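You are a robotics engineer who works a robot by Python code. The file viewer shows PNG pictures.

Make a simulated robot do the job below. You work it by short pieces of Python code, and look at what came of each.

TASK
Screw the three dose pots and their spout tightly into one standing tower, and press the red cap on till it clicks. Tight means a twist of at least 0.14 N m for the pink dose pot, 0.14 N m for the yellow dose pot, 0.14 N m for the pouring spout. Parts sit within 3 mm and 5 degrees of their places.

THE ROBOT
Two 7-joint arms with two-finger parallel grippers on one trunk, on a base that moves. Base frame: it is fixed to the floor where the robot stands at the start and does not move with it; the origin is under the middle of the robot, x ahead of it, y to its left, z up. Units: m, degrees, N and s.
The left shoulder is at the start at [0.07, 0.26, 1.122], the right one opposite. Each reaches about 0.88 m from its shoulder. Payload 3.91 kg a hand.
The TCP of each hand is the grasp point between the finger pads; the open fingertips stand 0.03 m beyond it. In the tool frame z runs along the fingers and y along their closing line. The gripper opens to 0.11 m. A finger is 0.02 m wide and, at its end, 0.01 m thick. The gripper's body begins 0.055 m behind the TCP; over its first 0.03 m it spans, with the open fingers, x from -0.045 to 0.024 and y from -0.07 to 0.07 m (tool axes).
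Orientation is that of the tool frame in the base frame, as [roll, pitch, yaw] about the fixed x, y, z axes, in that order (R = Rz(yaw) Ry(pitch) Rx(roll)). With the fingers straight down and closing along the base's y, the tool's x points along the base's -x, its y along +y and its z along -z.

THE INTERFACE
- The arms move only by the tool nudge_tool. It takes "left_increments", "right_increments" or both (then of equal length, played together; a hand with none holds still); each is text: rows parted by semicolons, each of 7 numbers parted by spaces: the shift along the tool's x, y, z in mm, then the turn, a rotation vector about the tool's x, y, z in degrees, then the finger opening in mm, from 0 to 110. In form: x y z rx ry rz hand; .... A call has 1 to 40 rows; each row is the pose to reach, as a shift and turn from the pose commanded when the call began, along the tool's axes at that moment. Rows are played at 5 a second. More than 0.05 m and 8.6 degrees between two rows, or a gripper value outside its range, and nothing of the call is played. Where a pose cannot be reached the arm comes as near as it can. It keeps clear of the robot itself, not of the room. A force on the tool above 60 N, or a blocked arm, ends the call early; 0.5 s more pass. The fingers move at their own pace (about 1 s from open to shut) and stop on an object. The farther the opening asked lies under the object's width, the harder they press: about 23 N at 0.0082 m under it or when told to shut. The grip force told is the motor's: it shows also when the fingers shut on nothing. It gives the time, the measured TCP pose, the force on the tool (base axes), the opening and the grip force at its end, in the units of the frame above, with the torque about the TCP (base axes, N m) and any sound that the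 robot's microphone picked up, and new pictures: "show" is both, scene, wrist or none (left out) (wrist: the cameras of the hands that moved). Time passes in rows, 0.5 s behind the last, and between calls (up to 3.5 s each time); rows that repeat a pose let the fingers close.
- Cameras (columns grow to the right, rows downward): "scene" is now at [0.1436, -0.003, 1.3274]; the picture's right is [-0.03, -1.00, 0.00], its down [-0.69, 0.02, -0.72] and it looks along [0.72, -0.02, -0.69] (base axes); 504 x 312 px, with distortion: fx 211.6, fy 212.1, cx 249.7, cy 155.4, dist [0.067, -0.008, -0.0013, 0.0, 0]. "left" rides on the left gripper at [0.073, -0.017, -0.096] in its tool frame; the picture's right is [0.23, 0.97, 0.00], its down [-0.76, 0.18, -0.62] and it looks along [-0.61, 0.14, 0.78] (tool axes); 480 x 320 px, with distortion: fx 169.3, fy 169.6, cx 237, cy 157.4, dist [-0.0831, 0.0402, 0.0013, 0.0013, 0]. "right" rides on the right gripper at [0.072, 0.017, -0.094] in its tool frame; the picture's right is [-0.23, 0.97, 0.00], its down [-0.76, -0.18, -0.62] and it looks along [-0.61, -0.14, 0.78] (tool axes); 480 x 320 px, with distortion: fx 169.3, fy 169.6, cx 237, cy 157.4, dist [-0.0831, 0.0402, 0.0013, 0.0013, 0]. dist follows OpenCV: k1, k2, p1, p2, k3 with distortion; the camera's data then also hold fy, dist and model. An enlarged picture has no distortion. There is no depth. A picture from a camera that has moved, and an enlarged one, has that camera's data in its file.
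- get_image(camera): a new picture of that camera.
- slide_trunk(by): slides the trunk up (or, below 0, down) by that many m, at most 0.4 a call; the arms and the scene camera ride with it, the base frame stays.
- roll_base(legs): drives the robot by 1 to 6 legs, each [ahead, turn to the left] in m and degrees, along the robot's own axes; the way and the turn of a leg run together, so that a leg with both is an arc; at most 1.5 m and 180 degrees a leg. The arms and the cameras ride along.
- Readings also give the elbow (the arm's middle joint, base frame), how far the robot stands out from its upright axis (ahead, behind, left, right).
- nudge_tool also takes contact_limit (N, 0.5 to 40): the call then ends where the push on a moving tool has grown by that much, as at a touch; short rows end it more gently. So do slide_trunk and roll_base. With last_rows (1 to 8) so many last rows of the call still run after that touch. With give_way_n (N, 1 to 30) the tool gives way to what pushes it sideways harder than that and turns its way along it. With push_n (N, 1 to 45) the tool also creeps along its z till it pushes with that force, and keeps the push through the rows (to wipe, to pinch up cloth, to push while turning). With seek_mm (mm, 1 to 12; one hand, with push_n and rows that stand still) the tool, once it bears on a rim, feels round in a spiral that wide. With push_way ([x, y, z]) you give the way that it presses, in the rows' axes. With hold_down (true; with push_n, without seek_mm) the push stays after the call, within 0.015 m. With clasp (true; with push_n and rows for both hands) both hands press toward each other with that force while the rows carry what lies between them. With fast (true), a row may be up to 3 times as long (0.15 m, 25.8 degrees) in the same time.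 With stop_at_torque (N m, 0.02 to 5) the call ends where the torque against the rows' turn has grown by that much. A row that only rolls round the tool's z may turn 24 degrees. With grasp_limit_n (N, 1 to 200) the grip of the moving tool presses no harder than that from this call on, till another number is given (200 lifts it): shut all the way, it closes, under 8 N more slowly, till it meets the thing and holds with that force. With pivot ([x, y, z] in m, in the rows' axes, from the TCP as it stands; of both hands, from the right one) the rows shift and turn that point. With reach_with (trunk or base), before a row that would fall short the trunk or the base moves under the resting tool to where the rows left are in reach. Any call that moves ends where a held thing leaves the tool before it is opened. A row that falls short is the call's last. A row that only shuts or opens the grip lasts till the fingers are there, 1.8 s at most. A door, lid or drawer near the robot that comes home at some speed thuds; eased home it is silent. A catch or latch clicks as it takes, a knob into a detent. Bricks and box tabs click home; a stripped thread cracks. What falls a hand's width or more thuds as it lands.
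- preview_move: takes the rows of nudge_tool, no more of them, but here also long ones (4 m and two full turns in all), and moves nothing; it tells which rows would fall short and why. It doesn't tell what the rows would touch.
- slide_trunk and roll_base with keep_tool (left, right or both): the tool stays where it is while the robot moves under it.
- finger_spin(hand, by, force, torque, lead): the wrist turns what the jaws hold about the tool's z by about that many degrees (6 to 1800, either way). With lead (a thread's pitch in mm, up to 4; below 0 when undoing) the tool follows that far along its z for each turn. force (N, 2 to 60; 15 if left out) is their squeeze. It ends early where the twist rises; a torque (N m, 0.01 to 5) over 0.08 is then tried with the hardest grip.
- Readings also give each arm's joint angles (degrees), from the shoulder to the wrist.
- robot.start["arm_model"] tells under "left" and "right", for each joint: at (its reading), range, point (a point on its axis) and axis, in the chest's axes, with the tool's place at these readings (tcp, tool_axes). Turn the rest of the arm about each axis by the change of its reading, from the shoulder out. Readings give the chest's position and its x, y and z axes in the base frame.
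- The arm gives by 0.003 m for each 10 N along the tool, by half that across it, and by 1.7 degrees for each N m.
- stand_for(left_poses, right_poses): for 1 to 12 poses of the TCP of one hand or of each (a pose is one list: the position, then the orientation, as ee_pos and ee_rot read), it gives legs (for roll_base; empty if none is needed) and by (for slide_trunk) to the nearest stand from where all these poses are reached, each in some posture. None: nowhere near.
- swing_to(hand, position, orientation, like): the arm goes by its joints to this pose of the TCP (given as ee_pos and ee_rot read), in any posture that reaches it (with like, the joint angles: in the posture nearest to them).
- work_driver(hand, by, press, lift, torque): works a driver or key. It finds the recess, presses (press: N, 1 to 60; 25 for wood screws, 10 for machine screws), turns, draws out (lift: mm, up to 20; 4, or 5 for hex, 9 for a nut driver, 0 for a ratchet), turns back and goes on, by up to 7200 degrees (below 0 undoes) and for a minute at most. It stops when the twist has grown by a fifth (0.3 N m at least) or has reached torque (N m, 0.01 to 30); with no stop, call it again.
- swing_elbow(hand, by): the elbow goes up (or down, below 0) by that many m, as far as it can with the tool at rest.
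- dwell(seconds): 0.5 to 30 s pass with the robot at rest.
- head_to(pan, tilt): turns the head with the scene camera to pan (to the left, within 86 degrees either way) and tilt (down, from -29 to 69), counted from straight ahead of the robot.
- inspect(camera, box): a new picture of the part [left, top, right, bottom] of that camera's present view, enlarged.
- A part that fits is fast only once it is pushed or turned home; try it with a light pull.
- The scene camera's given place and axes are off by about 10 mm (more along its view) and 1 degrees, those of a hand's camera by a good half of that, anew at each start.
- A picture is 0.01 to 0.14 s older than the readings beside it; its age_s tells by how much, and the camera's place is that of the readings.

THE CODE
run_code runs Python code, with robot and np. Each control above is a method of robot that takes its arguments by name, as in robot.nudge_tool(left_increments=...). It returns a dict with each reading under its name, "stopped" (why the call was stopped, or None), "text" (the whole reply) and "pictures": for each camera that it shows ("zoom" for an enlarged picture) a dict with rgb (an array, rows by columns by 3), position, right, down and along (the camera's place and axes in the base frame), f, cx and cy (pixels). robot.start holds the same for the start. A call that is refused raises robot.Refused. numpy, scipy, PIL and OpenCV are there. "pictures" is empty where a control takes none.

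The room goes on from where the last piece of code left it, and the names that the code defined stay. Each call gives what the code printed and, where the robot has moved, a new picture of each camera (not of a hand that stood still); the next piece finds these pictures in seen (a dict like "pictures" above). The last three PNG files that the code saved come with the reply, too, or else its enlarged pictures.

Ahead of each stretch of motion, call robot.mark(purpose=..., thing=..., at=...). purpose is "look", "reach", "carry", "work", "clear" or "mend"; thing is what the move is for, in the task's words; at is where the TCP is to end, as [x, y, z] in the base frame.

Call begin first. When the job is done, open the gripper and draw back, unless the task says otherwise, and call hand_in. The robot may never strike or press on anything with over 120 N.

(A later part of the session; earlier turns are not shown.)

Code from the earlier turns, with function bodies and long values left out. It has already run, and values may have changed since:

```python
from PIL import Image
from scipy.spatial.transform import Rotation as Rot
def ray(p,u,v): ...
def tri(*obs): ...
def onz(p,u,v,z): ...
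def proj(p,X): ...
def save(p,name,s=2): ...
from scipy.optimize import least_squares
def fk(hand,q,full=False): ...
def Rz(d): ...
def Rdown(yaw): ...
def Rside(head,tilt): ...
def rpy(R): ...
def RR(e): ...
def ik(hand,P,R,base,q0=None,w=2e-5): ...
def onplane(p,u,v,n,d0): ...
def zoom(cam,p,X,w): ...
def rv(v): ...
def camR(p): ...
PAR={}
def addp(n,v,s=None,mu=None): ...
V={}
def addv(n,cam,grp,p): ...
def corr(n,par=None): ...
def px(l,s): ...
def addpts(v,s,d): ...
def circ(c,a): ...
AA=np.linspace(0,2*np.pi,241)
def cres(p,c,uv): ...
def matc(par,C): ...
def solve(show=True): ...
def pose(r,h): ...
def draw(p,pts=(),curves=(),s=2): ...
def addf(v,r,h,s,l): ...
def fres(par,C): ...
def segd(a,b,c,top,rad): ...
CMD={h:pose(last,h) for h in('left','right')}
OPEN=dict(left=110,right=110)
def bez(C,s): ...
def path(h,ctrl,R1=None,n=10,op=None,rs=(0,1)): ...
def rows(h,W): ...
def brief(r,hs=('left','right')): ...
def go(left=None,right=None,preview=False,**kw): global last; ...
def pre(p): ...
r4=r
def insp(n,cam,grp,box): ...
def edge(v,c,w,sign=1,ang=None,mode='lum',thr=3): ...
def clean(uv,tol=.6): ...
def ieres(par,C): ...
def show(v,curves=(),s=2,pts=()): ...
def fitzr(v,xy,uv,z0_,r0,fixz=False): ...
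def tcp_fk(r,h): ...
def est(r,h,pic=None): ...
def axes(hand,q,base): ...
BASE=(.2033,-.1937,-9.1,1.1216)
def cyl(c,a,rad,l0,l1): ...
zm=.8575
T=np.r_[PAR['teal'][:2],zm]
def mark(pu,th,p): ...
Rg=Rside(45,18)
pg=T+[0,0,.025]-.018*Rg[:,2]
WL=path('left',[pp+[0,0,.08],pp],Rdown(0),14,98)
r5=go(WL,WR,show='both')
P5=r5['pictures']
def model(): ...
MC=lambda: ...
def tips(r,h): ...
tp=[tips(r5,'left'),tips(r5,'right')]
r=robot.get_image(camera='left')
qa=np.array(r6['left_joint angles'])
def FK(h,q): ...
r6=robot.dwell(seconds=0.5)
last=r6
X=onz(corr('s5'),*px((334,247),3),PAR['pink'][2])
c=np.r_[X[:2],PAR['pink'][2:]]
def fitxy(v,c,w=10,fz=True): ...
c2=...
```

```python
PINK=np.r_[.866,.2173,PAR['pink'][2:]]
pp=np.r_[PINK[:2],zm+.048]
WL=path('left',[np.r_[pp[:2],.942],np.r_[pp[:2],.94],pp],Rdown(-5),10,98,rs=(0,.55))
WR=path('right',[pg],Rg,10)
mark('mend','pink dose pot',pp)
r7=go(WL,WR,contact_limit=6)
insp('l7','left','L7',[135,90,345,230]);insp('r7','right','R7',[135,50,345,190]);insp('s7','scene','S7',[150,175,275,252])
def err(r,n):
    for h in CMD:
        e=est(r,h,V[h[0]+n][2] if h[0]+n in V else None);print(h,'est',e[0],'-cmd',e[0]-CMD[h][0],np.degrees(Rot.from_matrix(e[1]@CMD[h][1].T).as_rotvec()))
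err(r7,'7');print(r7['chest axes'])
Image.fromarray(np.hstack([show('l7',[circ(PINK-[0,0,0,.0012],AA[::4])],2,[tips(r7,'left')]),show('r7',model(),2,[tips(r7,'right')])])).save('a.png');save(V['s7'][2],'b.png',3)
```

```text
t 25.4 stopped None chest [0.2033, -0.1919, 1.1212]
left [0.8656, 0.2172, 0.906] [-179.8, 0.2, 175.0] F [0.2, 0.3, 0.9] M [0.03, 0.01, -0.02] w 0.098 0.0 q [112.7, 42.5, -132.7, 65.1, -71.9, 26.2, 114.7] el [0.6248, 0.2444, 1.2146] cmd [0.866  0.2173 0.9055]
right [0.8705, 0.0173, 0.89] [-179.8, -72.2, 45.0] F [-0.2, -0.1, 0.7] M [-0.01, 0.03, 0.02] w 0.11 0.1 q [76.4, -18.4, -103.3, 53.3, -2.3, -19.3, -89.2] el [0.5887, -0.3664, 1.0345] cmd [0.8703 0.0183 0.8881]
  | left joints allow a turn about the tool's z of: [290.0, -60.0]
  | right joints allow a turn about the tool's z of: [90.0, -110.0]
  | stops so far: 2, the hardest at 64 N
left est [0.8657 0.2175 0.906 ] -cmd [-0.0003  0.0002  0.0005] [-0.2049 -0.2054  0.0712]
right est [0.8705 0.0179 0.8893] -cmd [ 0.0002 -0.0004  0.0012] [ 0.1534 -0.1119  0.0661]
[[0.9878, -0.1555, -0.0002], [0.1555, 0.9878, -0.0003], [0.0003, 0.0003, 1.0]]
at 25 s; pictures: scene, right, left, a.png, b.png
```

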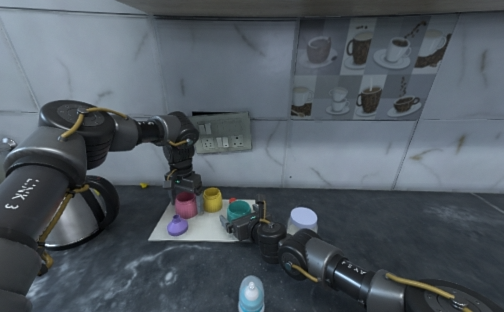

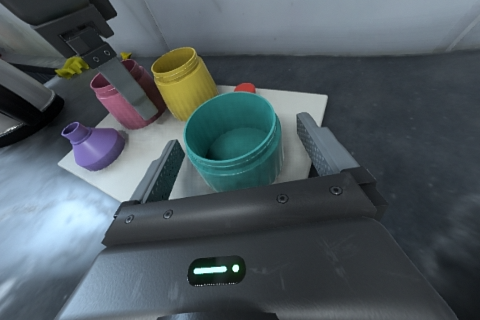

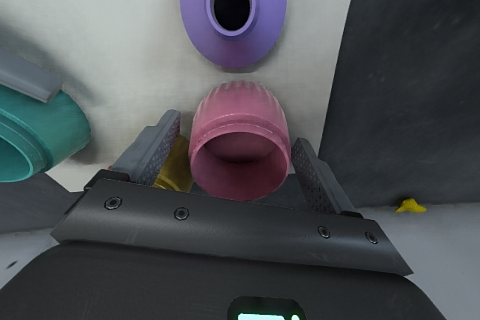

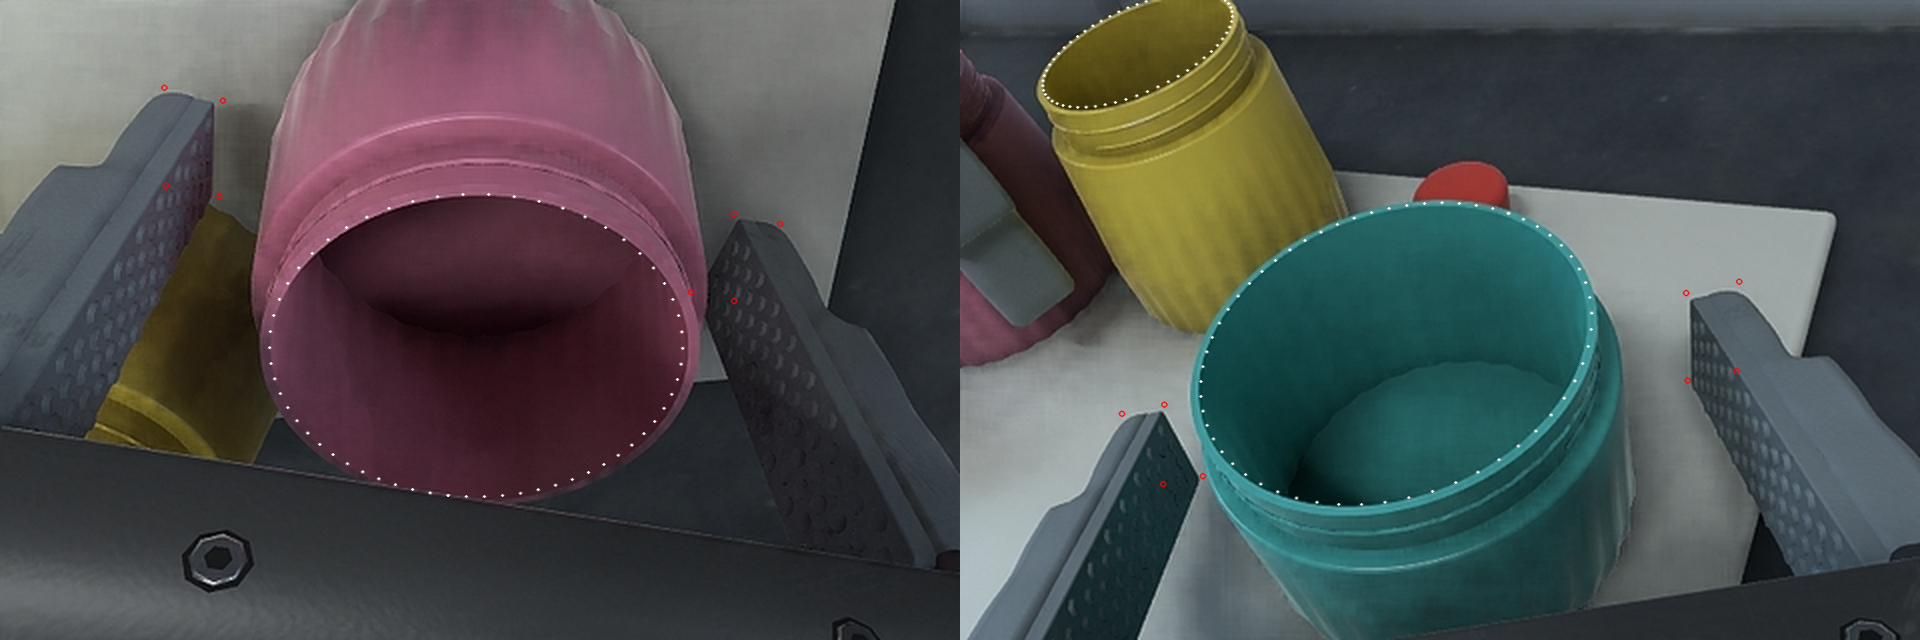

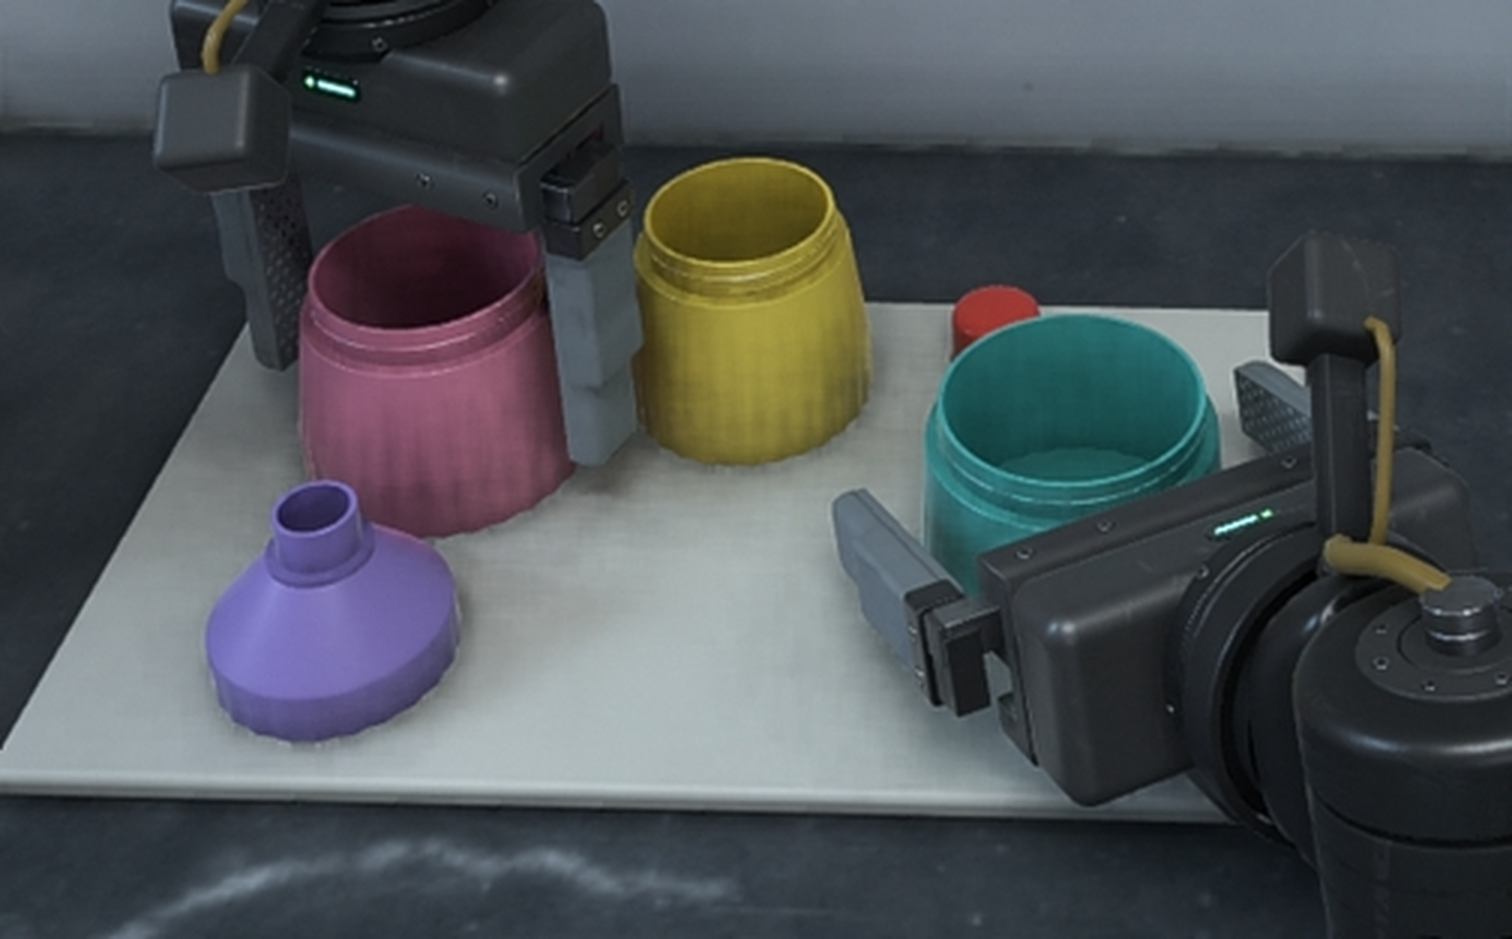

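```python
def hold(h,op,n=1): return [(CMD[h][0],CMD[h][1],op)]*n
mark('reach','pink dose pot',pp)
r8=go(hold('left',60),hold('right',60),grasp_limit_n=14)
insp('l8','left','L8',[135,90,345,230]);insp('r8','right','R8',[135,50,345,190]);insp('s8','scene','S8',[150,175,275,252]);err(r8,'8')
print(fitxy('l8',PINK)[::2],fitxy('l8',PINK,fz=False)[::2]);print(fitxy('r8',PAR['teal'])[::2],fitxy('s8',PAR['teal'],5)[::2])
seat=np.r_[T[:2],.8984+.048]
W=[(pp+[0,0,.085],Rdown(-5),60),(seat+[0,0,.04],Rdown(5),60),(seat,Rdown(5),60)]+[(seat,Rdown(5-a),60) for a in range(20,180,20)]
go(W,preview=True)
```

```text
t 27.1 stopped None chest [0.2042, -0.1934, 1.1224]
left [0.8655, 0.217, 0.9065] [-179.9, -0.1, 175.1] F [-0.7, -0.9, -0.2] M [-0.04, 0.03, -0.01] w 0.0767 12.7 q [112.7, 42.2, -132.8, 64.9, -72.2, 26.3, 114.5] el [0.6278, 0.2437, 1.2171] cmd [0.866  0.2173 0.9055]
right [0.8701, 0.0168, 0.8882] [180.0, -72.1, 45.0] F [-0.2, -0.5, 0.4] M [0.02, -0.01, -0.02] w 0.0806 12.2 q [76.3, -18.4, -103.3, 53.1, -2.3, -19.2, -89.2] el [0.5884, -0.3659, 1.0326] cmd [0.8703 0.0183 0.8881]
  | left_mean force: [-0.05, -0.09, 0.24]
  | right_mean force: [-0.03, -0.19, 0.2]
  | left joints allow a turn about the tool's z of: [290.0, -60.0]
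  | right joints allow a turn about the tool's z of: [90.0, -110.0]
  | stops so far: 2, the hardest at 64 N
left est [0.8662 0.2165 0.907 ] -cmd [ 0.0002 -0.0008  0.0015] [-0.0118  0.0438  0.0489]
right est [0.8711 0.0164 0.8889] -cmd [ 0.0008 -0.0019  0.0009] [ 0.1007 -0.0614 -0.0778]
(array([0.8667, 0.2178, 0.922 , 0.031 ]), np.float64(0.42672142549453296)) (array([0.8663, 0.2176, 0.9227, 0.031 ]), np.float64(0.2531689256800929))
(array([0.8822, 0.0301, 0.9099, 0.0356]), np.float64(0.12687008567608735)) (array([0.883 , 0.0297, 0.9099, 0.0356]), np.float64(0.3239945073481461))
every row is in reach
at 27 s; pictures: scene, right, left, 089_zoom.png, 090_zoom.png, 091_zoom.png
```

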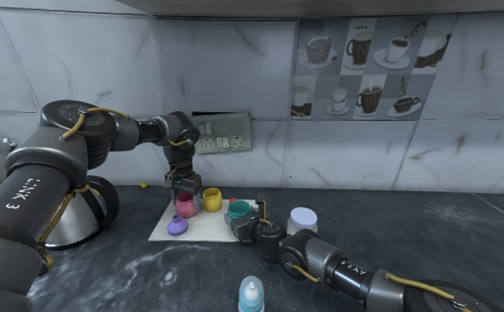

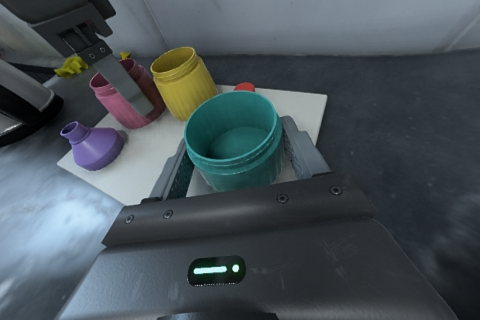

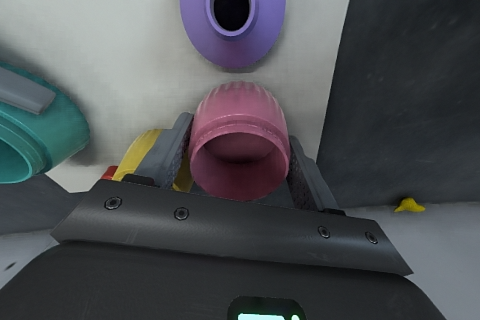

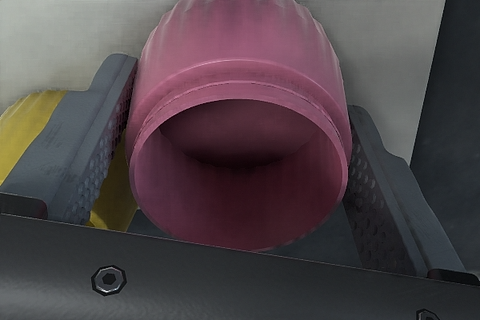

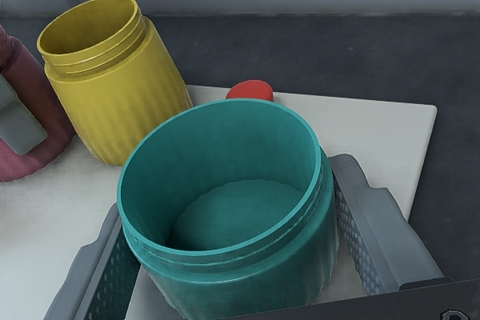

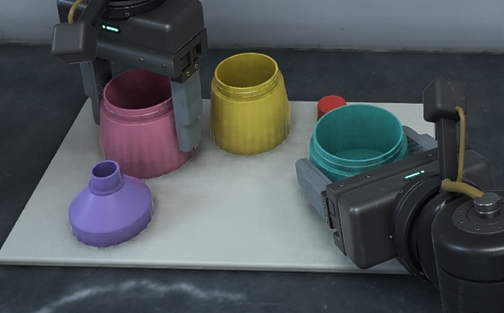

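```python
hov=np.r_[.8825,.0301,.980]
WL=path('left',[pp+[0,0,.10],pp+[-.005,-.02,.125],hov+[0,0,.05],hov],Rdown(10),22,rs=(.25,.9))
print(np.round([w[0] for w in WL[::2]],3))
mark('carry','pink dose pot',hov)
r9=go(WL)
insp('l9','left','L9',[135,70,345,210]);insp('r9','right','R9',[95,0,365,180]);insp('s9','scene','S9',[190,165,290,227]);err(r9,'9');print(r9['chest axes'])
save(V['l9'][2],'a.png');save(V['r9'][2],'b.png',3);save(V['s9'][2],'c.png',3)
```

```text
[[0.866 0.217 0.91 ]
 [0.866 0.217 0.926]
 [0.866 0.215 0.949]
 [0.866 0.206 0.976]
 [0.867 0.185 1.   ]
 [0.869 0.153 1.013]
 [0.872 0.119 1.017]
 [0.876 0.087 1.015]
 [0.879 0.059 1.008]
 [0.881 0.039 0.997]
 [0.882 0.031 0.984]]
t 31.9 stopped None chest [0.2043, -0.1933, 1.1229]
left [0.8812, 0.0293, 0.9807] [179.9, 0.0, -170.2] F [-0.2, 0.4, -0.1] M [0.02, 0.04, -0.01] w 0.0767 12.9 q [116.8, 23.3, -128.2, 65.9, -75.8, 33.0, 147.2] el [0.6552, 0.1284, 1.2673] cmd [0.8825 0.0301 0.98  ]
right [0.8701, 0.017, 0.8882] [180.0, -72.1, 45.1] F [0.1, 0.8, 0.3] M [-0.02, 0.0, 0.02] w 0.0806 12.2 q [76.3, -18.4, -103.4, 53.1, -2.2, -19.2, -89.3] el [0.5884, -0.3659, 1.0326] cmd [0.8703 0.0183 0.8881]
  | left joints allow a turn about the tool's z of: [330.0, -30.0]
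  | stops so far: 2, the hardest at 64 N
left est [0.8821 0.0291 0.9806] -cmd [-0.0004 -0.001   0.0006] [ 0.1118  0.0003 -0.1819]
right est [0.8711 0.0165 0.889 ] -cmd [ 0.0008 -0.0018  0.001 ] [ 0.0596 -0.1224 -0.0056]
[[0.9878, -0.1555, -0.0002], [0.1555, 0.9878, -0.0003], [0.0002, 0.0002, 1.0]]
at 32 s; pictures: scene, left, a.png, b.png, c.png
```

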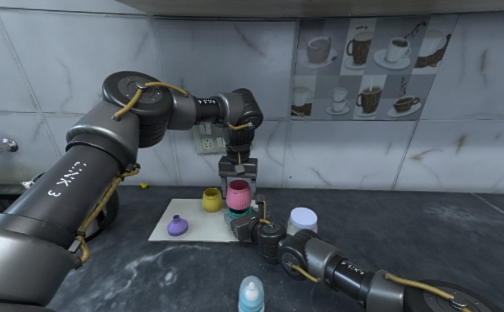

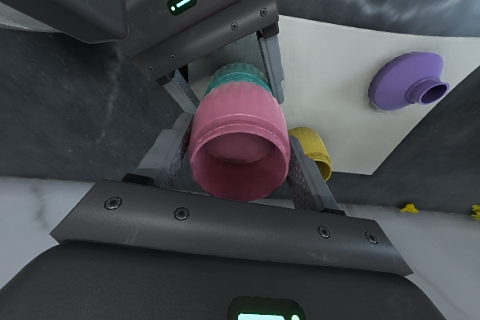

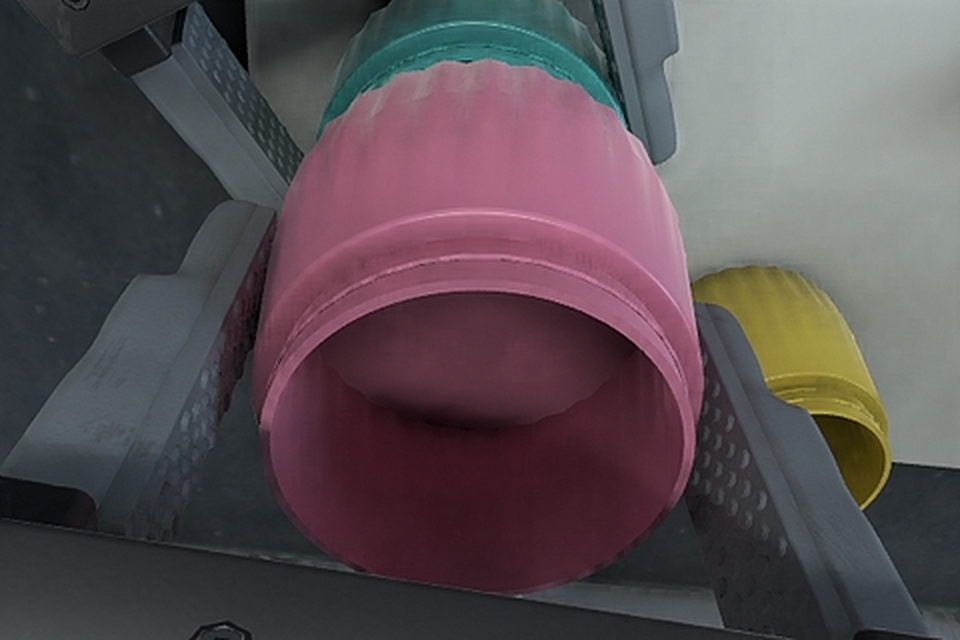

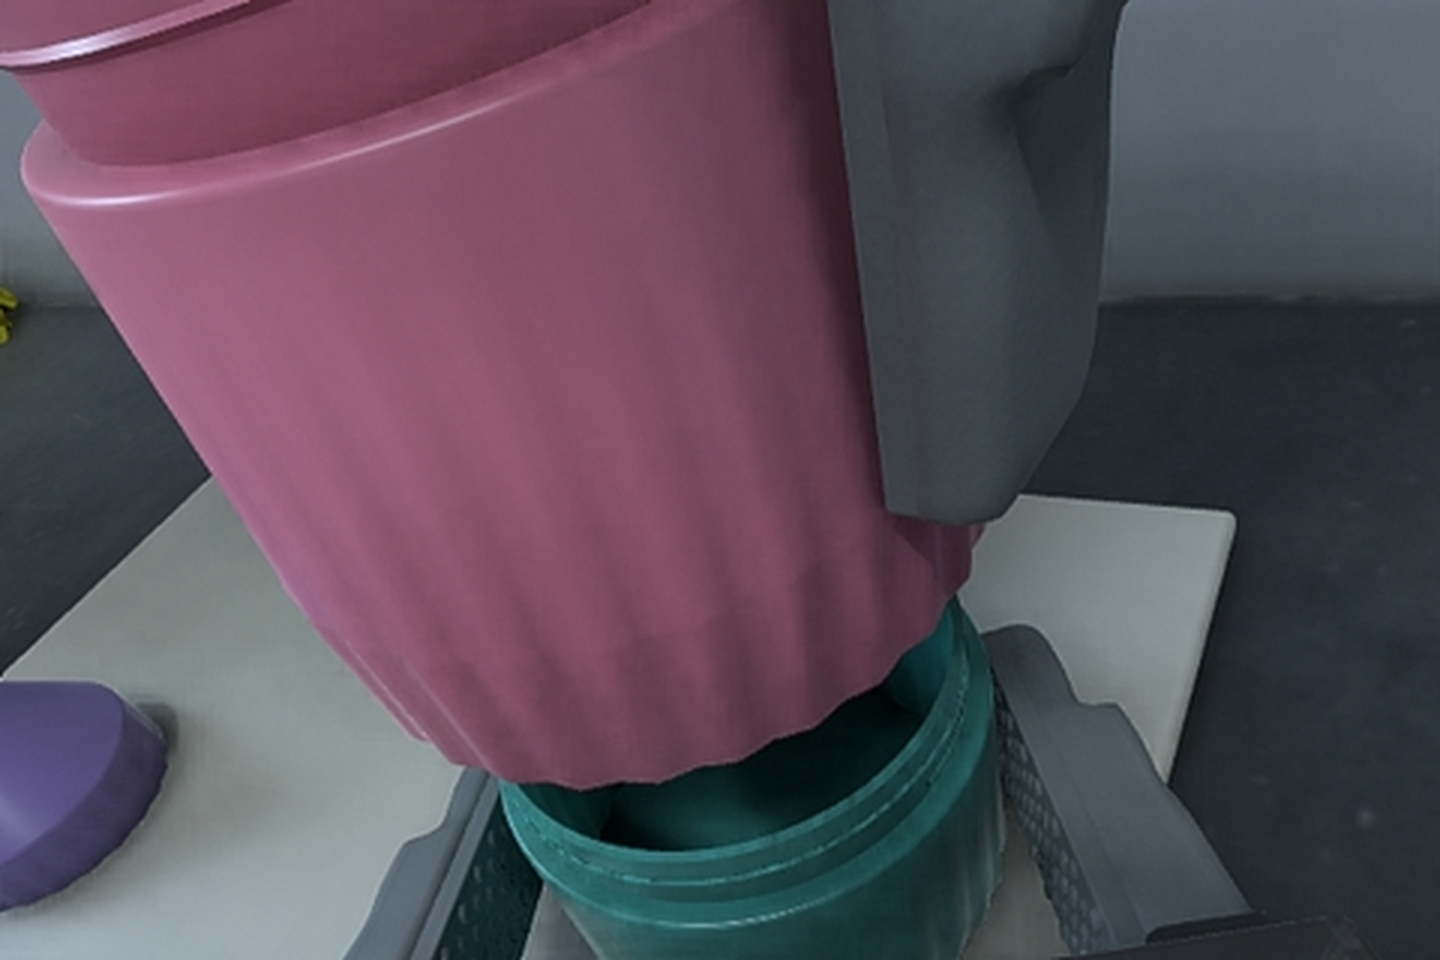

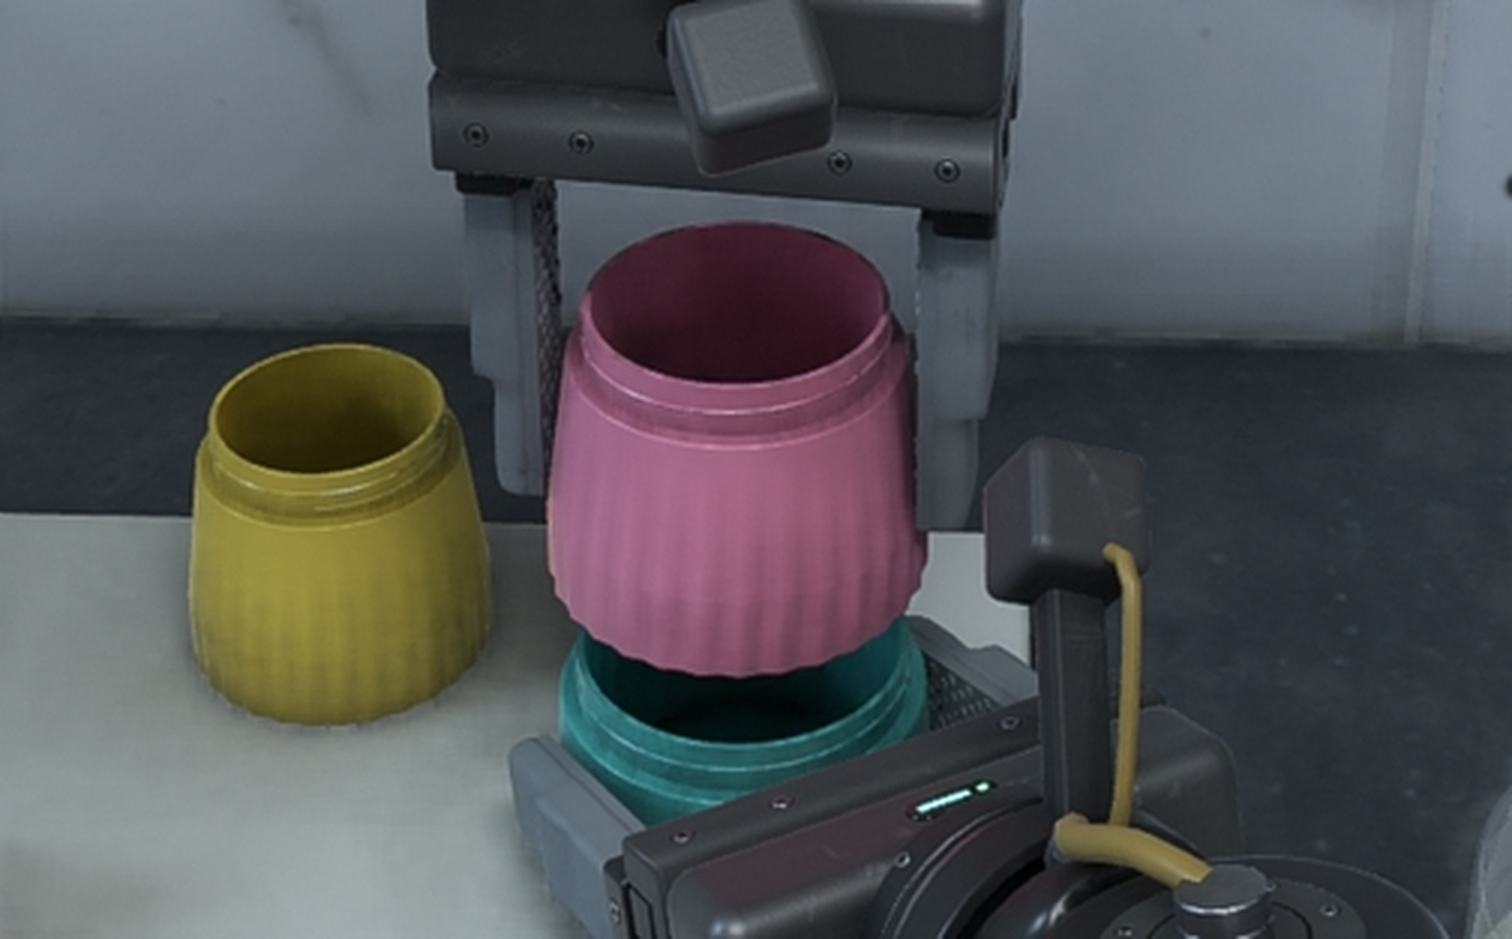

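```python
def fitc(obs,c0,fix=()):
    c0=np.array(c0,float);C={v:corr(v) for v in obs}
    s=least_squares(lambda x:np.concatenate([cres(C[v],x,uv)/np.sqrt(max(1,len(uv)/10)) for v,uv in obs.items()]+[[(x[i]-c0[i])*1e6 for i in fix]]),c0,x_scale=.001);return s.x,round(np.std(s.fun),2)
pb=dict(r9=px([(415,738),(455,765),(505,781),(580,790),(660,783),(740,760),(815,730),(885,682),(932,635),(970,585)],3),
 l9=px([(325,130),(360,95),(400,76),(445,62),(490,60),(535,68),(580,88),(620,120),(660,180),(678,225)],2),
 s9=px([(555,595),(590,637),(665,670),(750,679),(830,660),(893,625),(922,585)],3))
c,e=fitc(pb,[.882,.03,.932,.04]);print('pink bottom',c,e)
for v in pb: print(v,fitc({v:pb[v]},c,(2,3)))
ts=dict(r9=px([(545,875),(600,908),(680,924),(760,917),(840,888),(910,838),(965,770)],3),l9=px([(330,100),(360,62),(410,33),(470,21),(530,31),(580,58),(610,92)],2),s9=px([(562,725),(600,770),(650,795),(710,806)],3))
c2,e=fitc(ts,[.882,.03,.898,.039]);print('teal shoulder',c2,e)
for v in ts: print(v,fitc({v:ts[v]},c2,(2,3)))
for v in('l9','s9'): print('pink rim',v,fitxy(v,[.882,.03,.9965,PINK[3]],6)[::2])
uv=clean(edge('r9',PAR['teal']-[0,0,0,.0012],5,ang=np.radians(np.linspace(165,290,40))));print(len(uv),fitc({'r9':uv},PAR['teal']-[0,0,0,.0012],(2,3)))
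```

```text
pink bottom [0.8815 0.0292 0.933  0.0401] 1.41
r9 (array([0.8812, 0.0296, 0.933 , 0.0401]), np.float64(0.28))
l9 (array([0.8818, 0.0287, 0.933 , 0.0401]), np.float64(1.45))
s9 (array([0.8803, 0.0298, 0.933 , 0.0401]), np.float64(0.25))
teal shoulder [0.8818 0.0293 0.8998 0.0396] 2.53
r9 (array([0.8818, 0.0305, 0.8998, 0.0396]), np.float64(0.23))
l9 (array([0.8824, 0.0274, 0.8998, 0.0396]), np.float64(0.47))
s9 (array([0.8795, 0.0302, 0.8998, 0.0396]), np.float64(0.09))
pink rim l9 (array([0.882 , 0.0279, 0.9965, 0.031 ]), np.float64(0.28639041267617166))
pink rim s9 (array([0.8822, 0.0299, 0.9965, 0.031 ]), np.float64(0.6742897589059574))
40 (array([0.8821, 0.0303, 0.9099, 0.0344]), np.float64(0.06))
at 32 s; pictures: none, as the robot has not moved
```

```python
seat=np.r_[hov[:2]+[.0004,.0004],.9455]
zs=[.975,.970,.965,.961,.958,.956,.954,.9525,.951,.9495,.948,.9467,.9455]
mark('carry','pink dose pot',seat)
r10=go([(np.r_[seat[:2],z],Rdown(10),60) for z in zs],contact_limit=4)
insp('l10','left','L10',[135,70,345,210]);insp('r10','right','R10',[80,0,380,200]);insp('s10','scene','S10',[190,165,290,227]);err(r10,'10');print(r10['chest axes'])
save(V['l10'][2],'a.png');save(V['r10'][2],'b.png',3);save(V['s10'][2],'c.png',3)
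```

```text
t 34.6 stopped stopped in row 11 (left hand): the force on the tool changed by as much as was asked; the commanded pose now lies on the row's line, as far along as the tool got chest [0.2042, -0.1934, 1.1228]
left [0.8822, 0.0306, 0.9537] [180.0, 0.0, -170.2] F [0.2, -1.6, 1.2] M [-0.02, 0.0, -0.01] w 0.0766 12.4 q [114.0, 24.2, -127.0, 66.8, -74.1, 30.3, 148.4] el [0.6624, 0.1314, 1.2494] cmd [0.8822 0.0306 0.9537]
right [0.8701, 0.017, 0.8882] [180.0, -72.1, 45.0] F [0.0, 0.3, 0.3] M [0.06, 0.02, 0.01] w 0.08 12.4 q [76.3, -18.5, -103.4, 53.0, -2.2, -19.1, -89.3] el [0.5884, -0.3659, 1.0326] cmd [0.8703 0.0183 0.8881]
  | left joints allow a turn about the tool's z of: [330.0, -30.0]
  | stops so far: 2, the hardest at 64 N
  | stopped in row 11 (left hand): the force on the tool changed by as much as was asked; the commanded pose now lies on the row's line, as far along as the tool got
left est [0.8831 0.0297 0.9534] -cmd [ 0.0009 -0.0009 -0.0003] [ 0.021  -0.0079 -0.0289]
right est [0.8709 0.0169 0.8891] -cmd [ 0.0006 -0.0014  0.0011] [ 0.0748 -0.1256 -0.0076]
[[0.9878, -0.1555, -0.0001], [0.1555, 0.9878, -0.0002], [0.0001, 0.0001, 1.0]]
at 35 s; pictures: scene, left, a.png, b.png, c.png
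```

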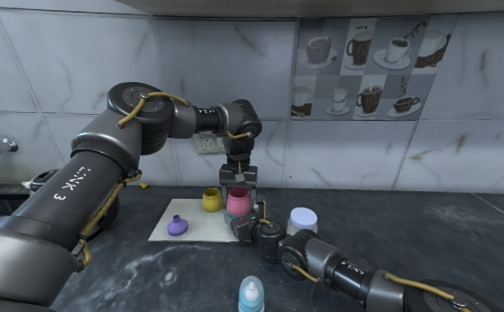

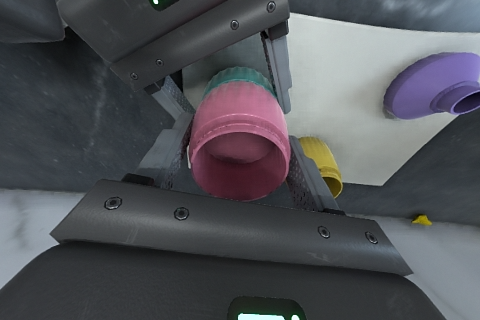

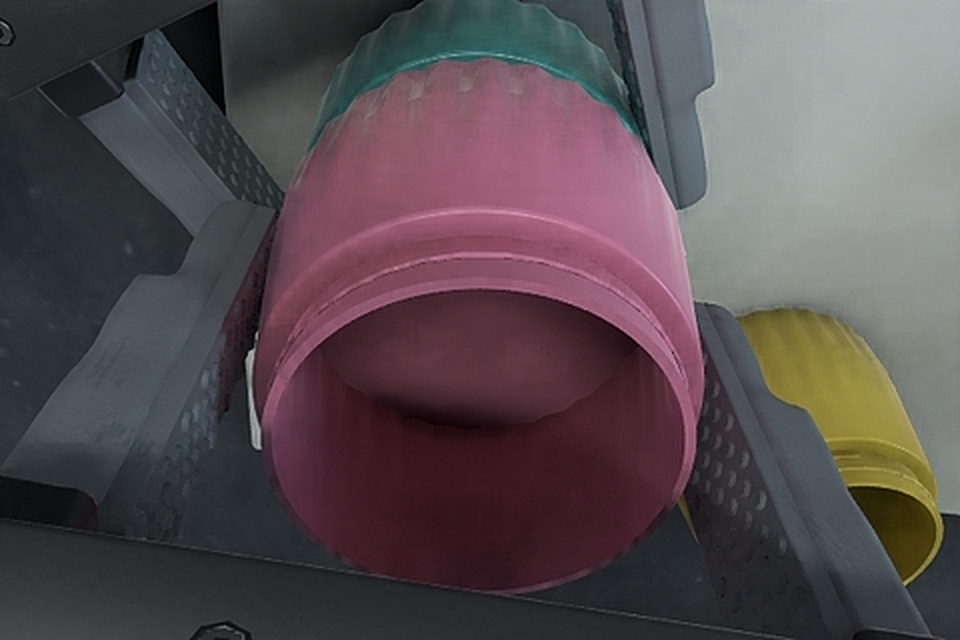

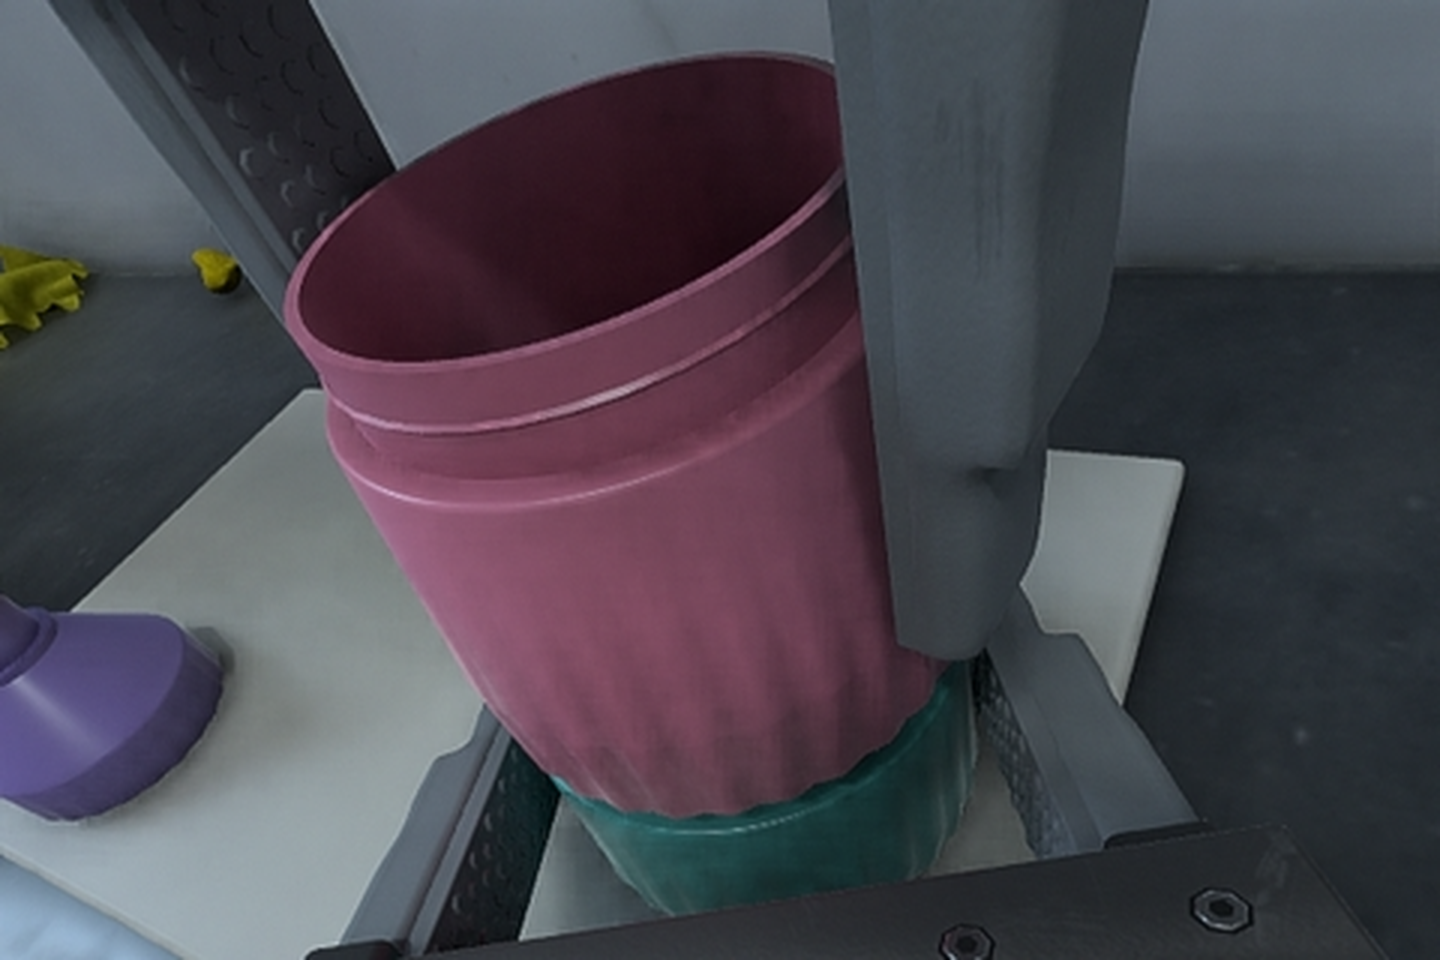

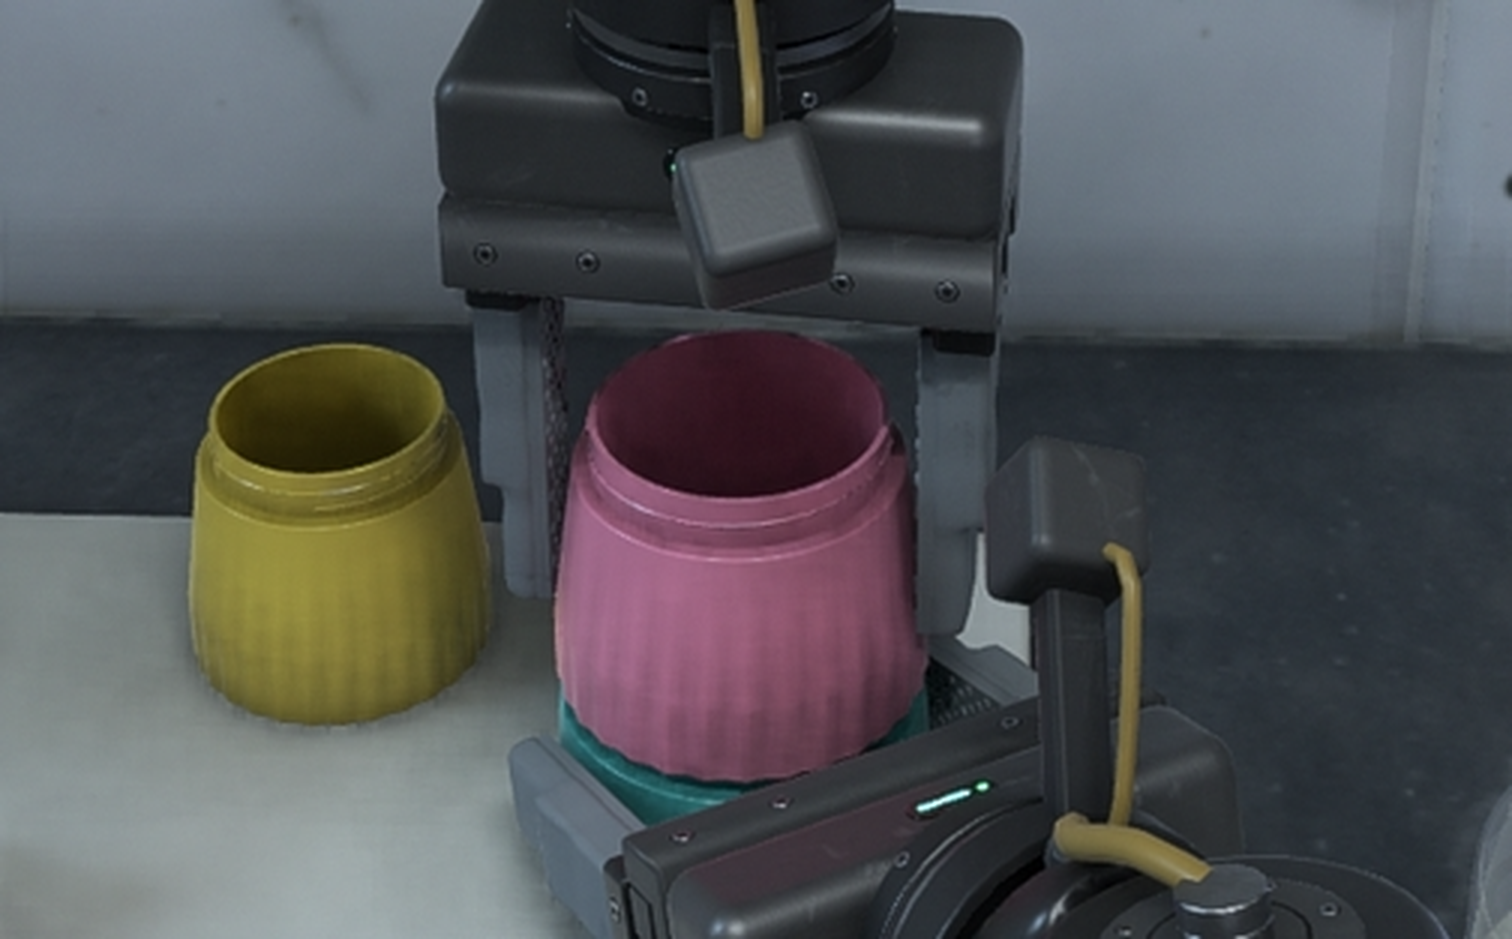

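```python
def turn(angs,op=None,lead=0,**kw):
    global last
    op=OPEN['left'] if op is None else op
    s='; '.join('0 0 %.2f 0 0 %.2f %.1f'%(lead*a/360,a,op) for a in angs)
    r=robot.nudge_tool(left_increments=s,**kw);last=r;OPEN['left']=op;CMD['left']=est(r,'left');brief(r);return r
def look(n,sbox=[190,165,290,227]):
    insp('l'+n,'left','L'+n,[135,70,345,210]);insp('r'+n,'right','R'+n,[80,0,380,200]);insp('s'+n,'scene','S'+n,sbox)
    a=np.hstack([draw(V['l'+n][2]),draw(V['r'+n][2])]);Image.fromarray(a).save('a.png');save(V['s'+n][2],'c.png',2)
mark('work','pink dose pot',[.8827,.030,.948])
r11=turn([5]+list(range(15,201,12)),push_n=4,stop_at_torque=0.12)
look('11')
```

```text
t 38.5 stopped None chest [0.204, -0.1935, 1.1229]
left [0.8839, 0.029, 0.9513] [179.9, -0.2, -5.3] F [1.2, -0.4, 2.1] M [0.08, -0.04, 0.04] w 0.0764 12.1 q [121.1, 19.4, -147.8, 73.1, -52.2, 40.6, -33.9] el [0.6485, 0.1119, 1.2895] cmd [0.8843 0.0291 0.9513]
right [0.8696, 0.0168, 0.8882] [179.9, -72.1, 45.1] F [-1.1, -0.7, -0.4] M [-0.04, 0.0, 0.01] w 0.08 11.9 q [76.3, -18.4, -103.4, 53.2, -2.3, -19.2, -89.2] el [0.5856, -0.3659, 1.0337] cmd [0.8703 0.0183 0.8881]
  | left joints allow a turn about the tool's z of: [130.0, -220.0]
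  | stops so far: 2, the hardest at 64 N
at 39 s; pictures: scene, left, a.png, c.png
```

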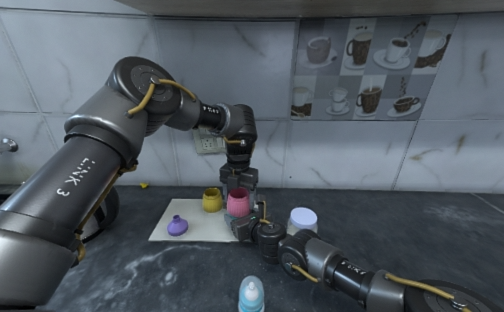

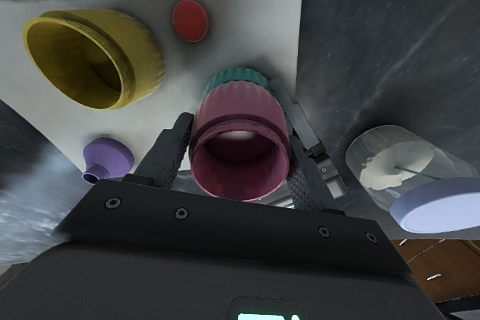

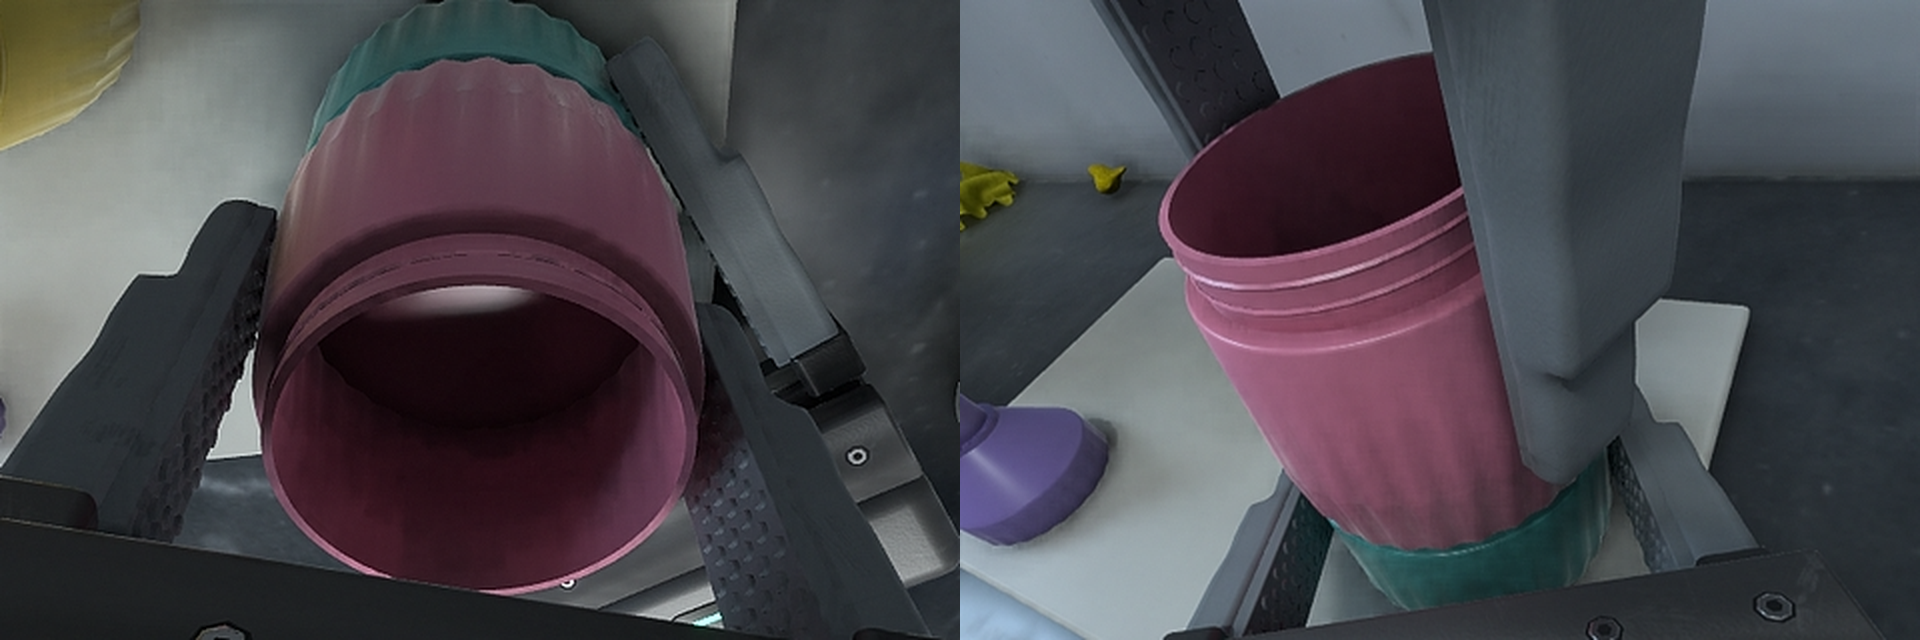

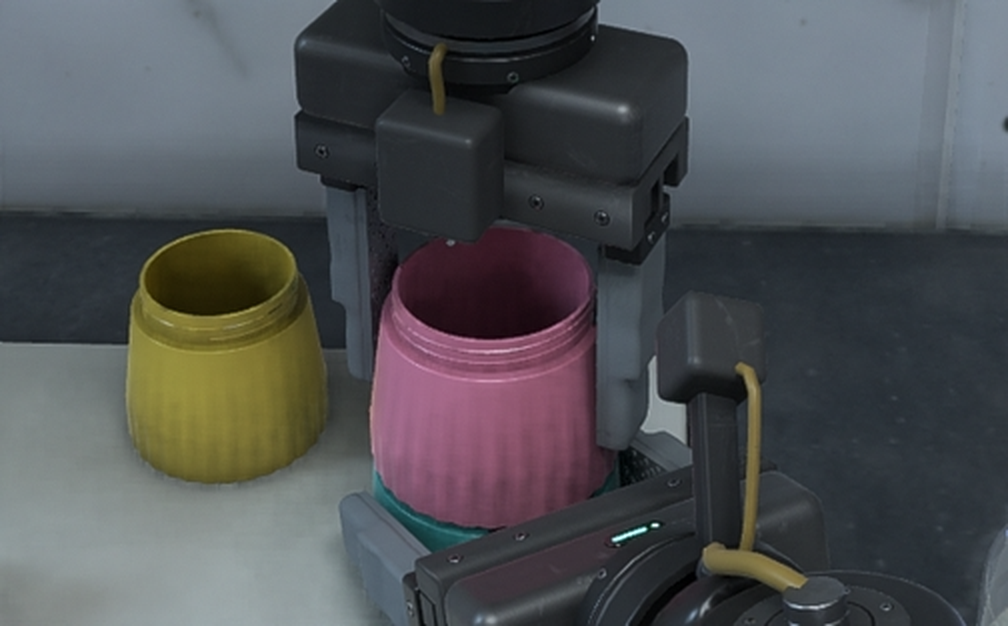

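```python
def rim(v,c,w=8,ang=None):
    c=np.array(c,float);p=corr(v)
    for ww in(w,w/2,2.5):
        uv=clean(edge(p,c-[0,0,0,.0012],ww,ang=ang))
        s=least_squares(lambda x:cres(p,np.r_[x,c[3]-.0012],uv),c[:3],x_scale=.001);c[:3]=s.x
    return c,len(uv),round(np.std(s.fun),2)
A_=np.radians(np.linspace(20,235,70))
print(rim('r10',[.882,.030,.9697,.031],10,A_));print(rim('r11',[.882,.030,.9677,.031],10,A_))
b=dict(r11=px([(372,512),(400,537),(440,549),(490,549),(540,536),(585,511),(610,487)],2))
print(fitc(b,[.882,.03,.904,.0401],(3,)))
b=dict(r10=px([(552,775),(600,802),(660,816),(720,815),(790,800),(850,772),(905,725),(935,685)],3))
print(fitc(b,[.882,.03,.904,.0401],(3,)))
insp('r11b','right','R11',[185,120,290,190]);save(V['r11b'][2],'a.png',3)
c=corr('r11')
def oncyl(c,uv,xy,rad):
    o,d=ray(c,*uv);a=d[:2]@d[:2];b=2*(o[:2]-xy)@d[:2];cc=((o[:2]-xy)**2).sum()-rad**2;return o+d*(-b-np.sqrt(b*b-4*a*cc))/(2*a)
print([oncyl(c,px(u,2),np.array([.882,.030]),.032) for u in[(350,281),(358,311)]])
```

```text
(array([0.8816, 0.0288, 0.9688, 0.031 ]), 64, np.float64(0.28))
(array([0.8809, 0.0278, 0.9669, 0.031 ]), 64, np.float64(0.36))
(array([0.884 , 0.0328, 0.8952, 0.0401]), np.float64(0.31))
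(array([0.8829, 0.0318, 0.902 , 0.0401]), np.float64(0.3))
[array([0.8566, 0.0106, 0.963 ]), array([0.8559, 0.0114, 0.9585])]
at 39 s; pictures: a.png
```

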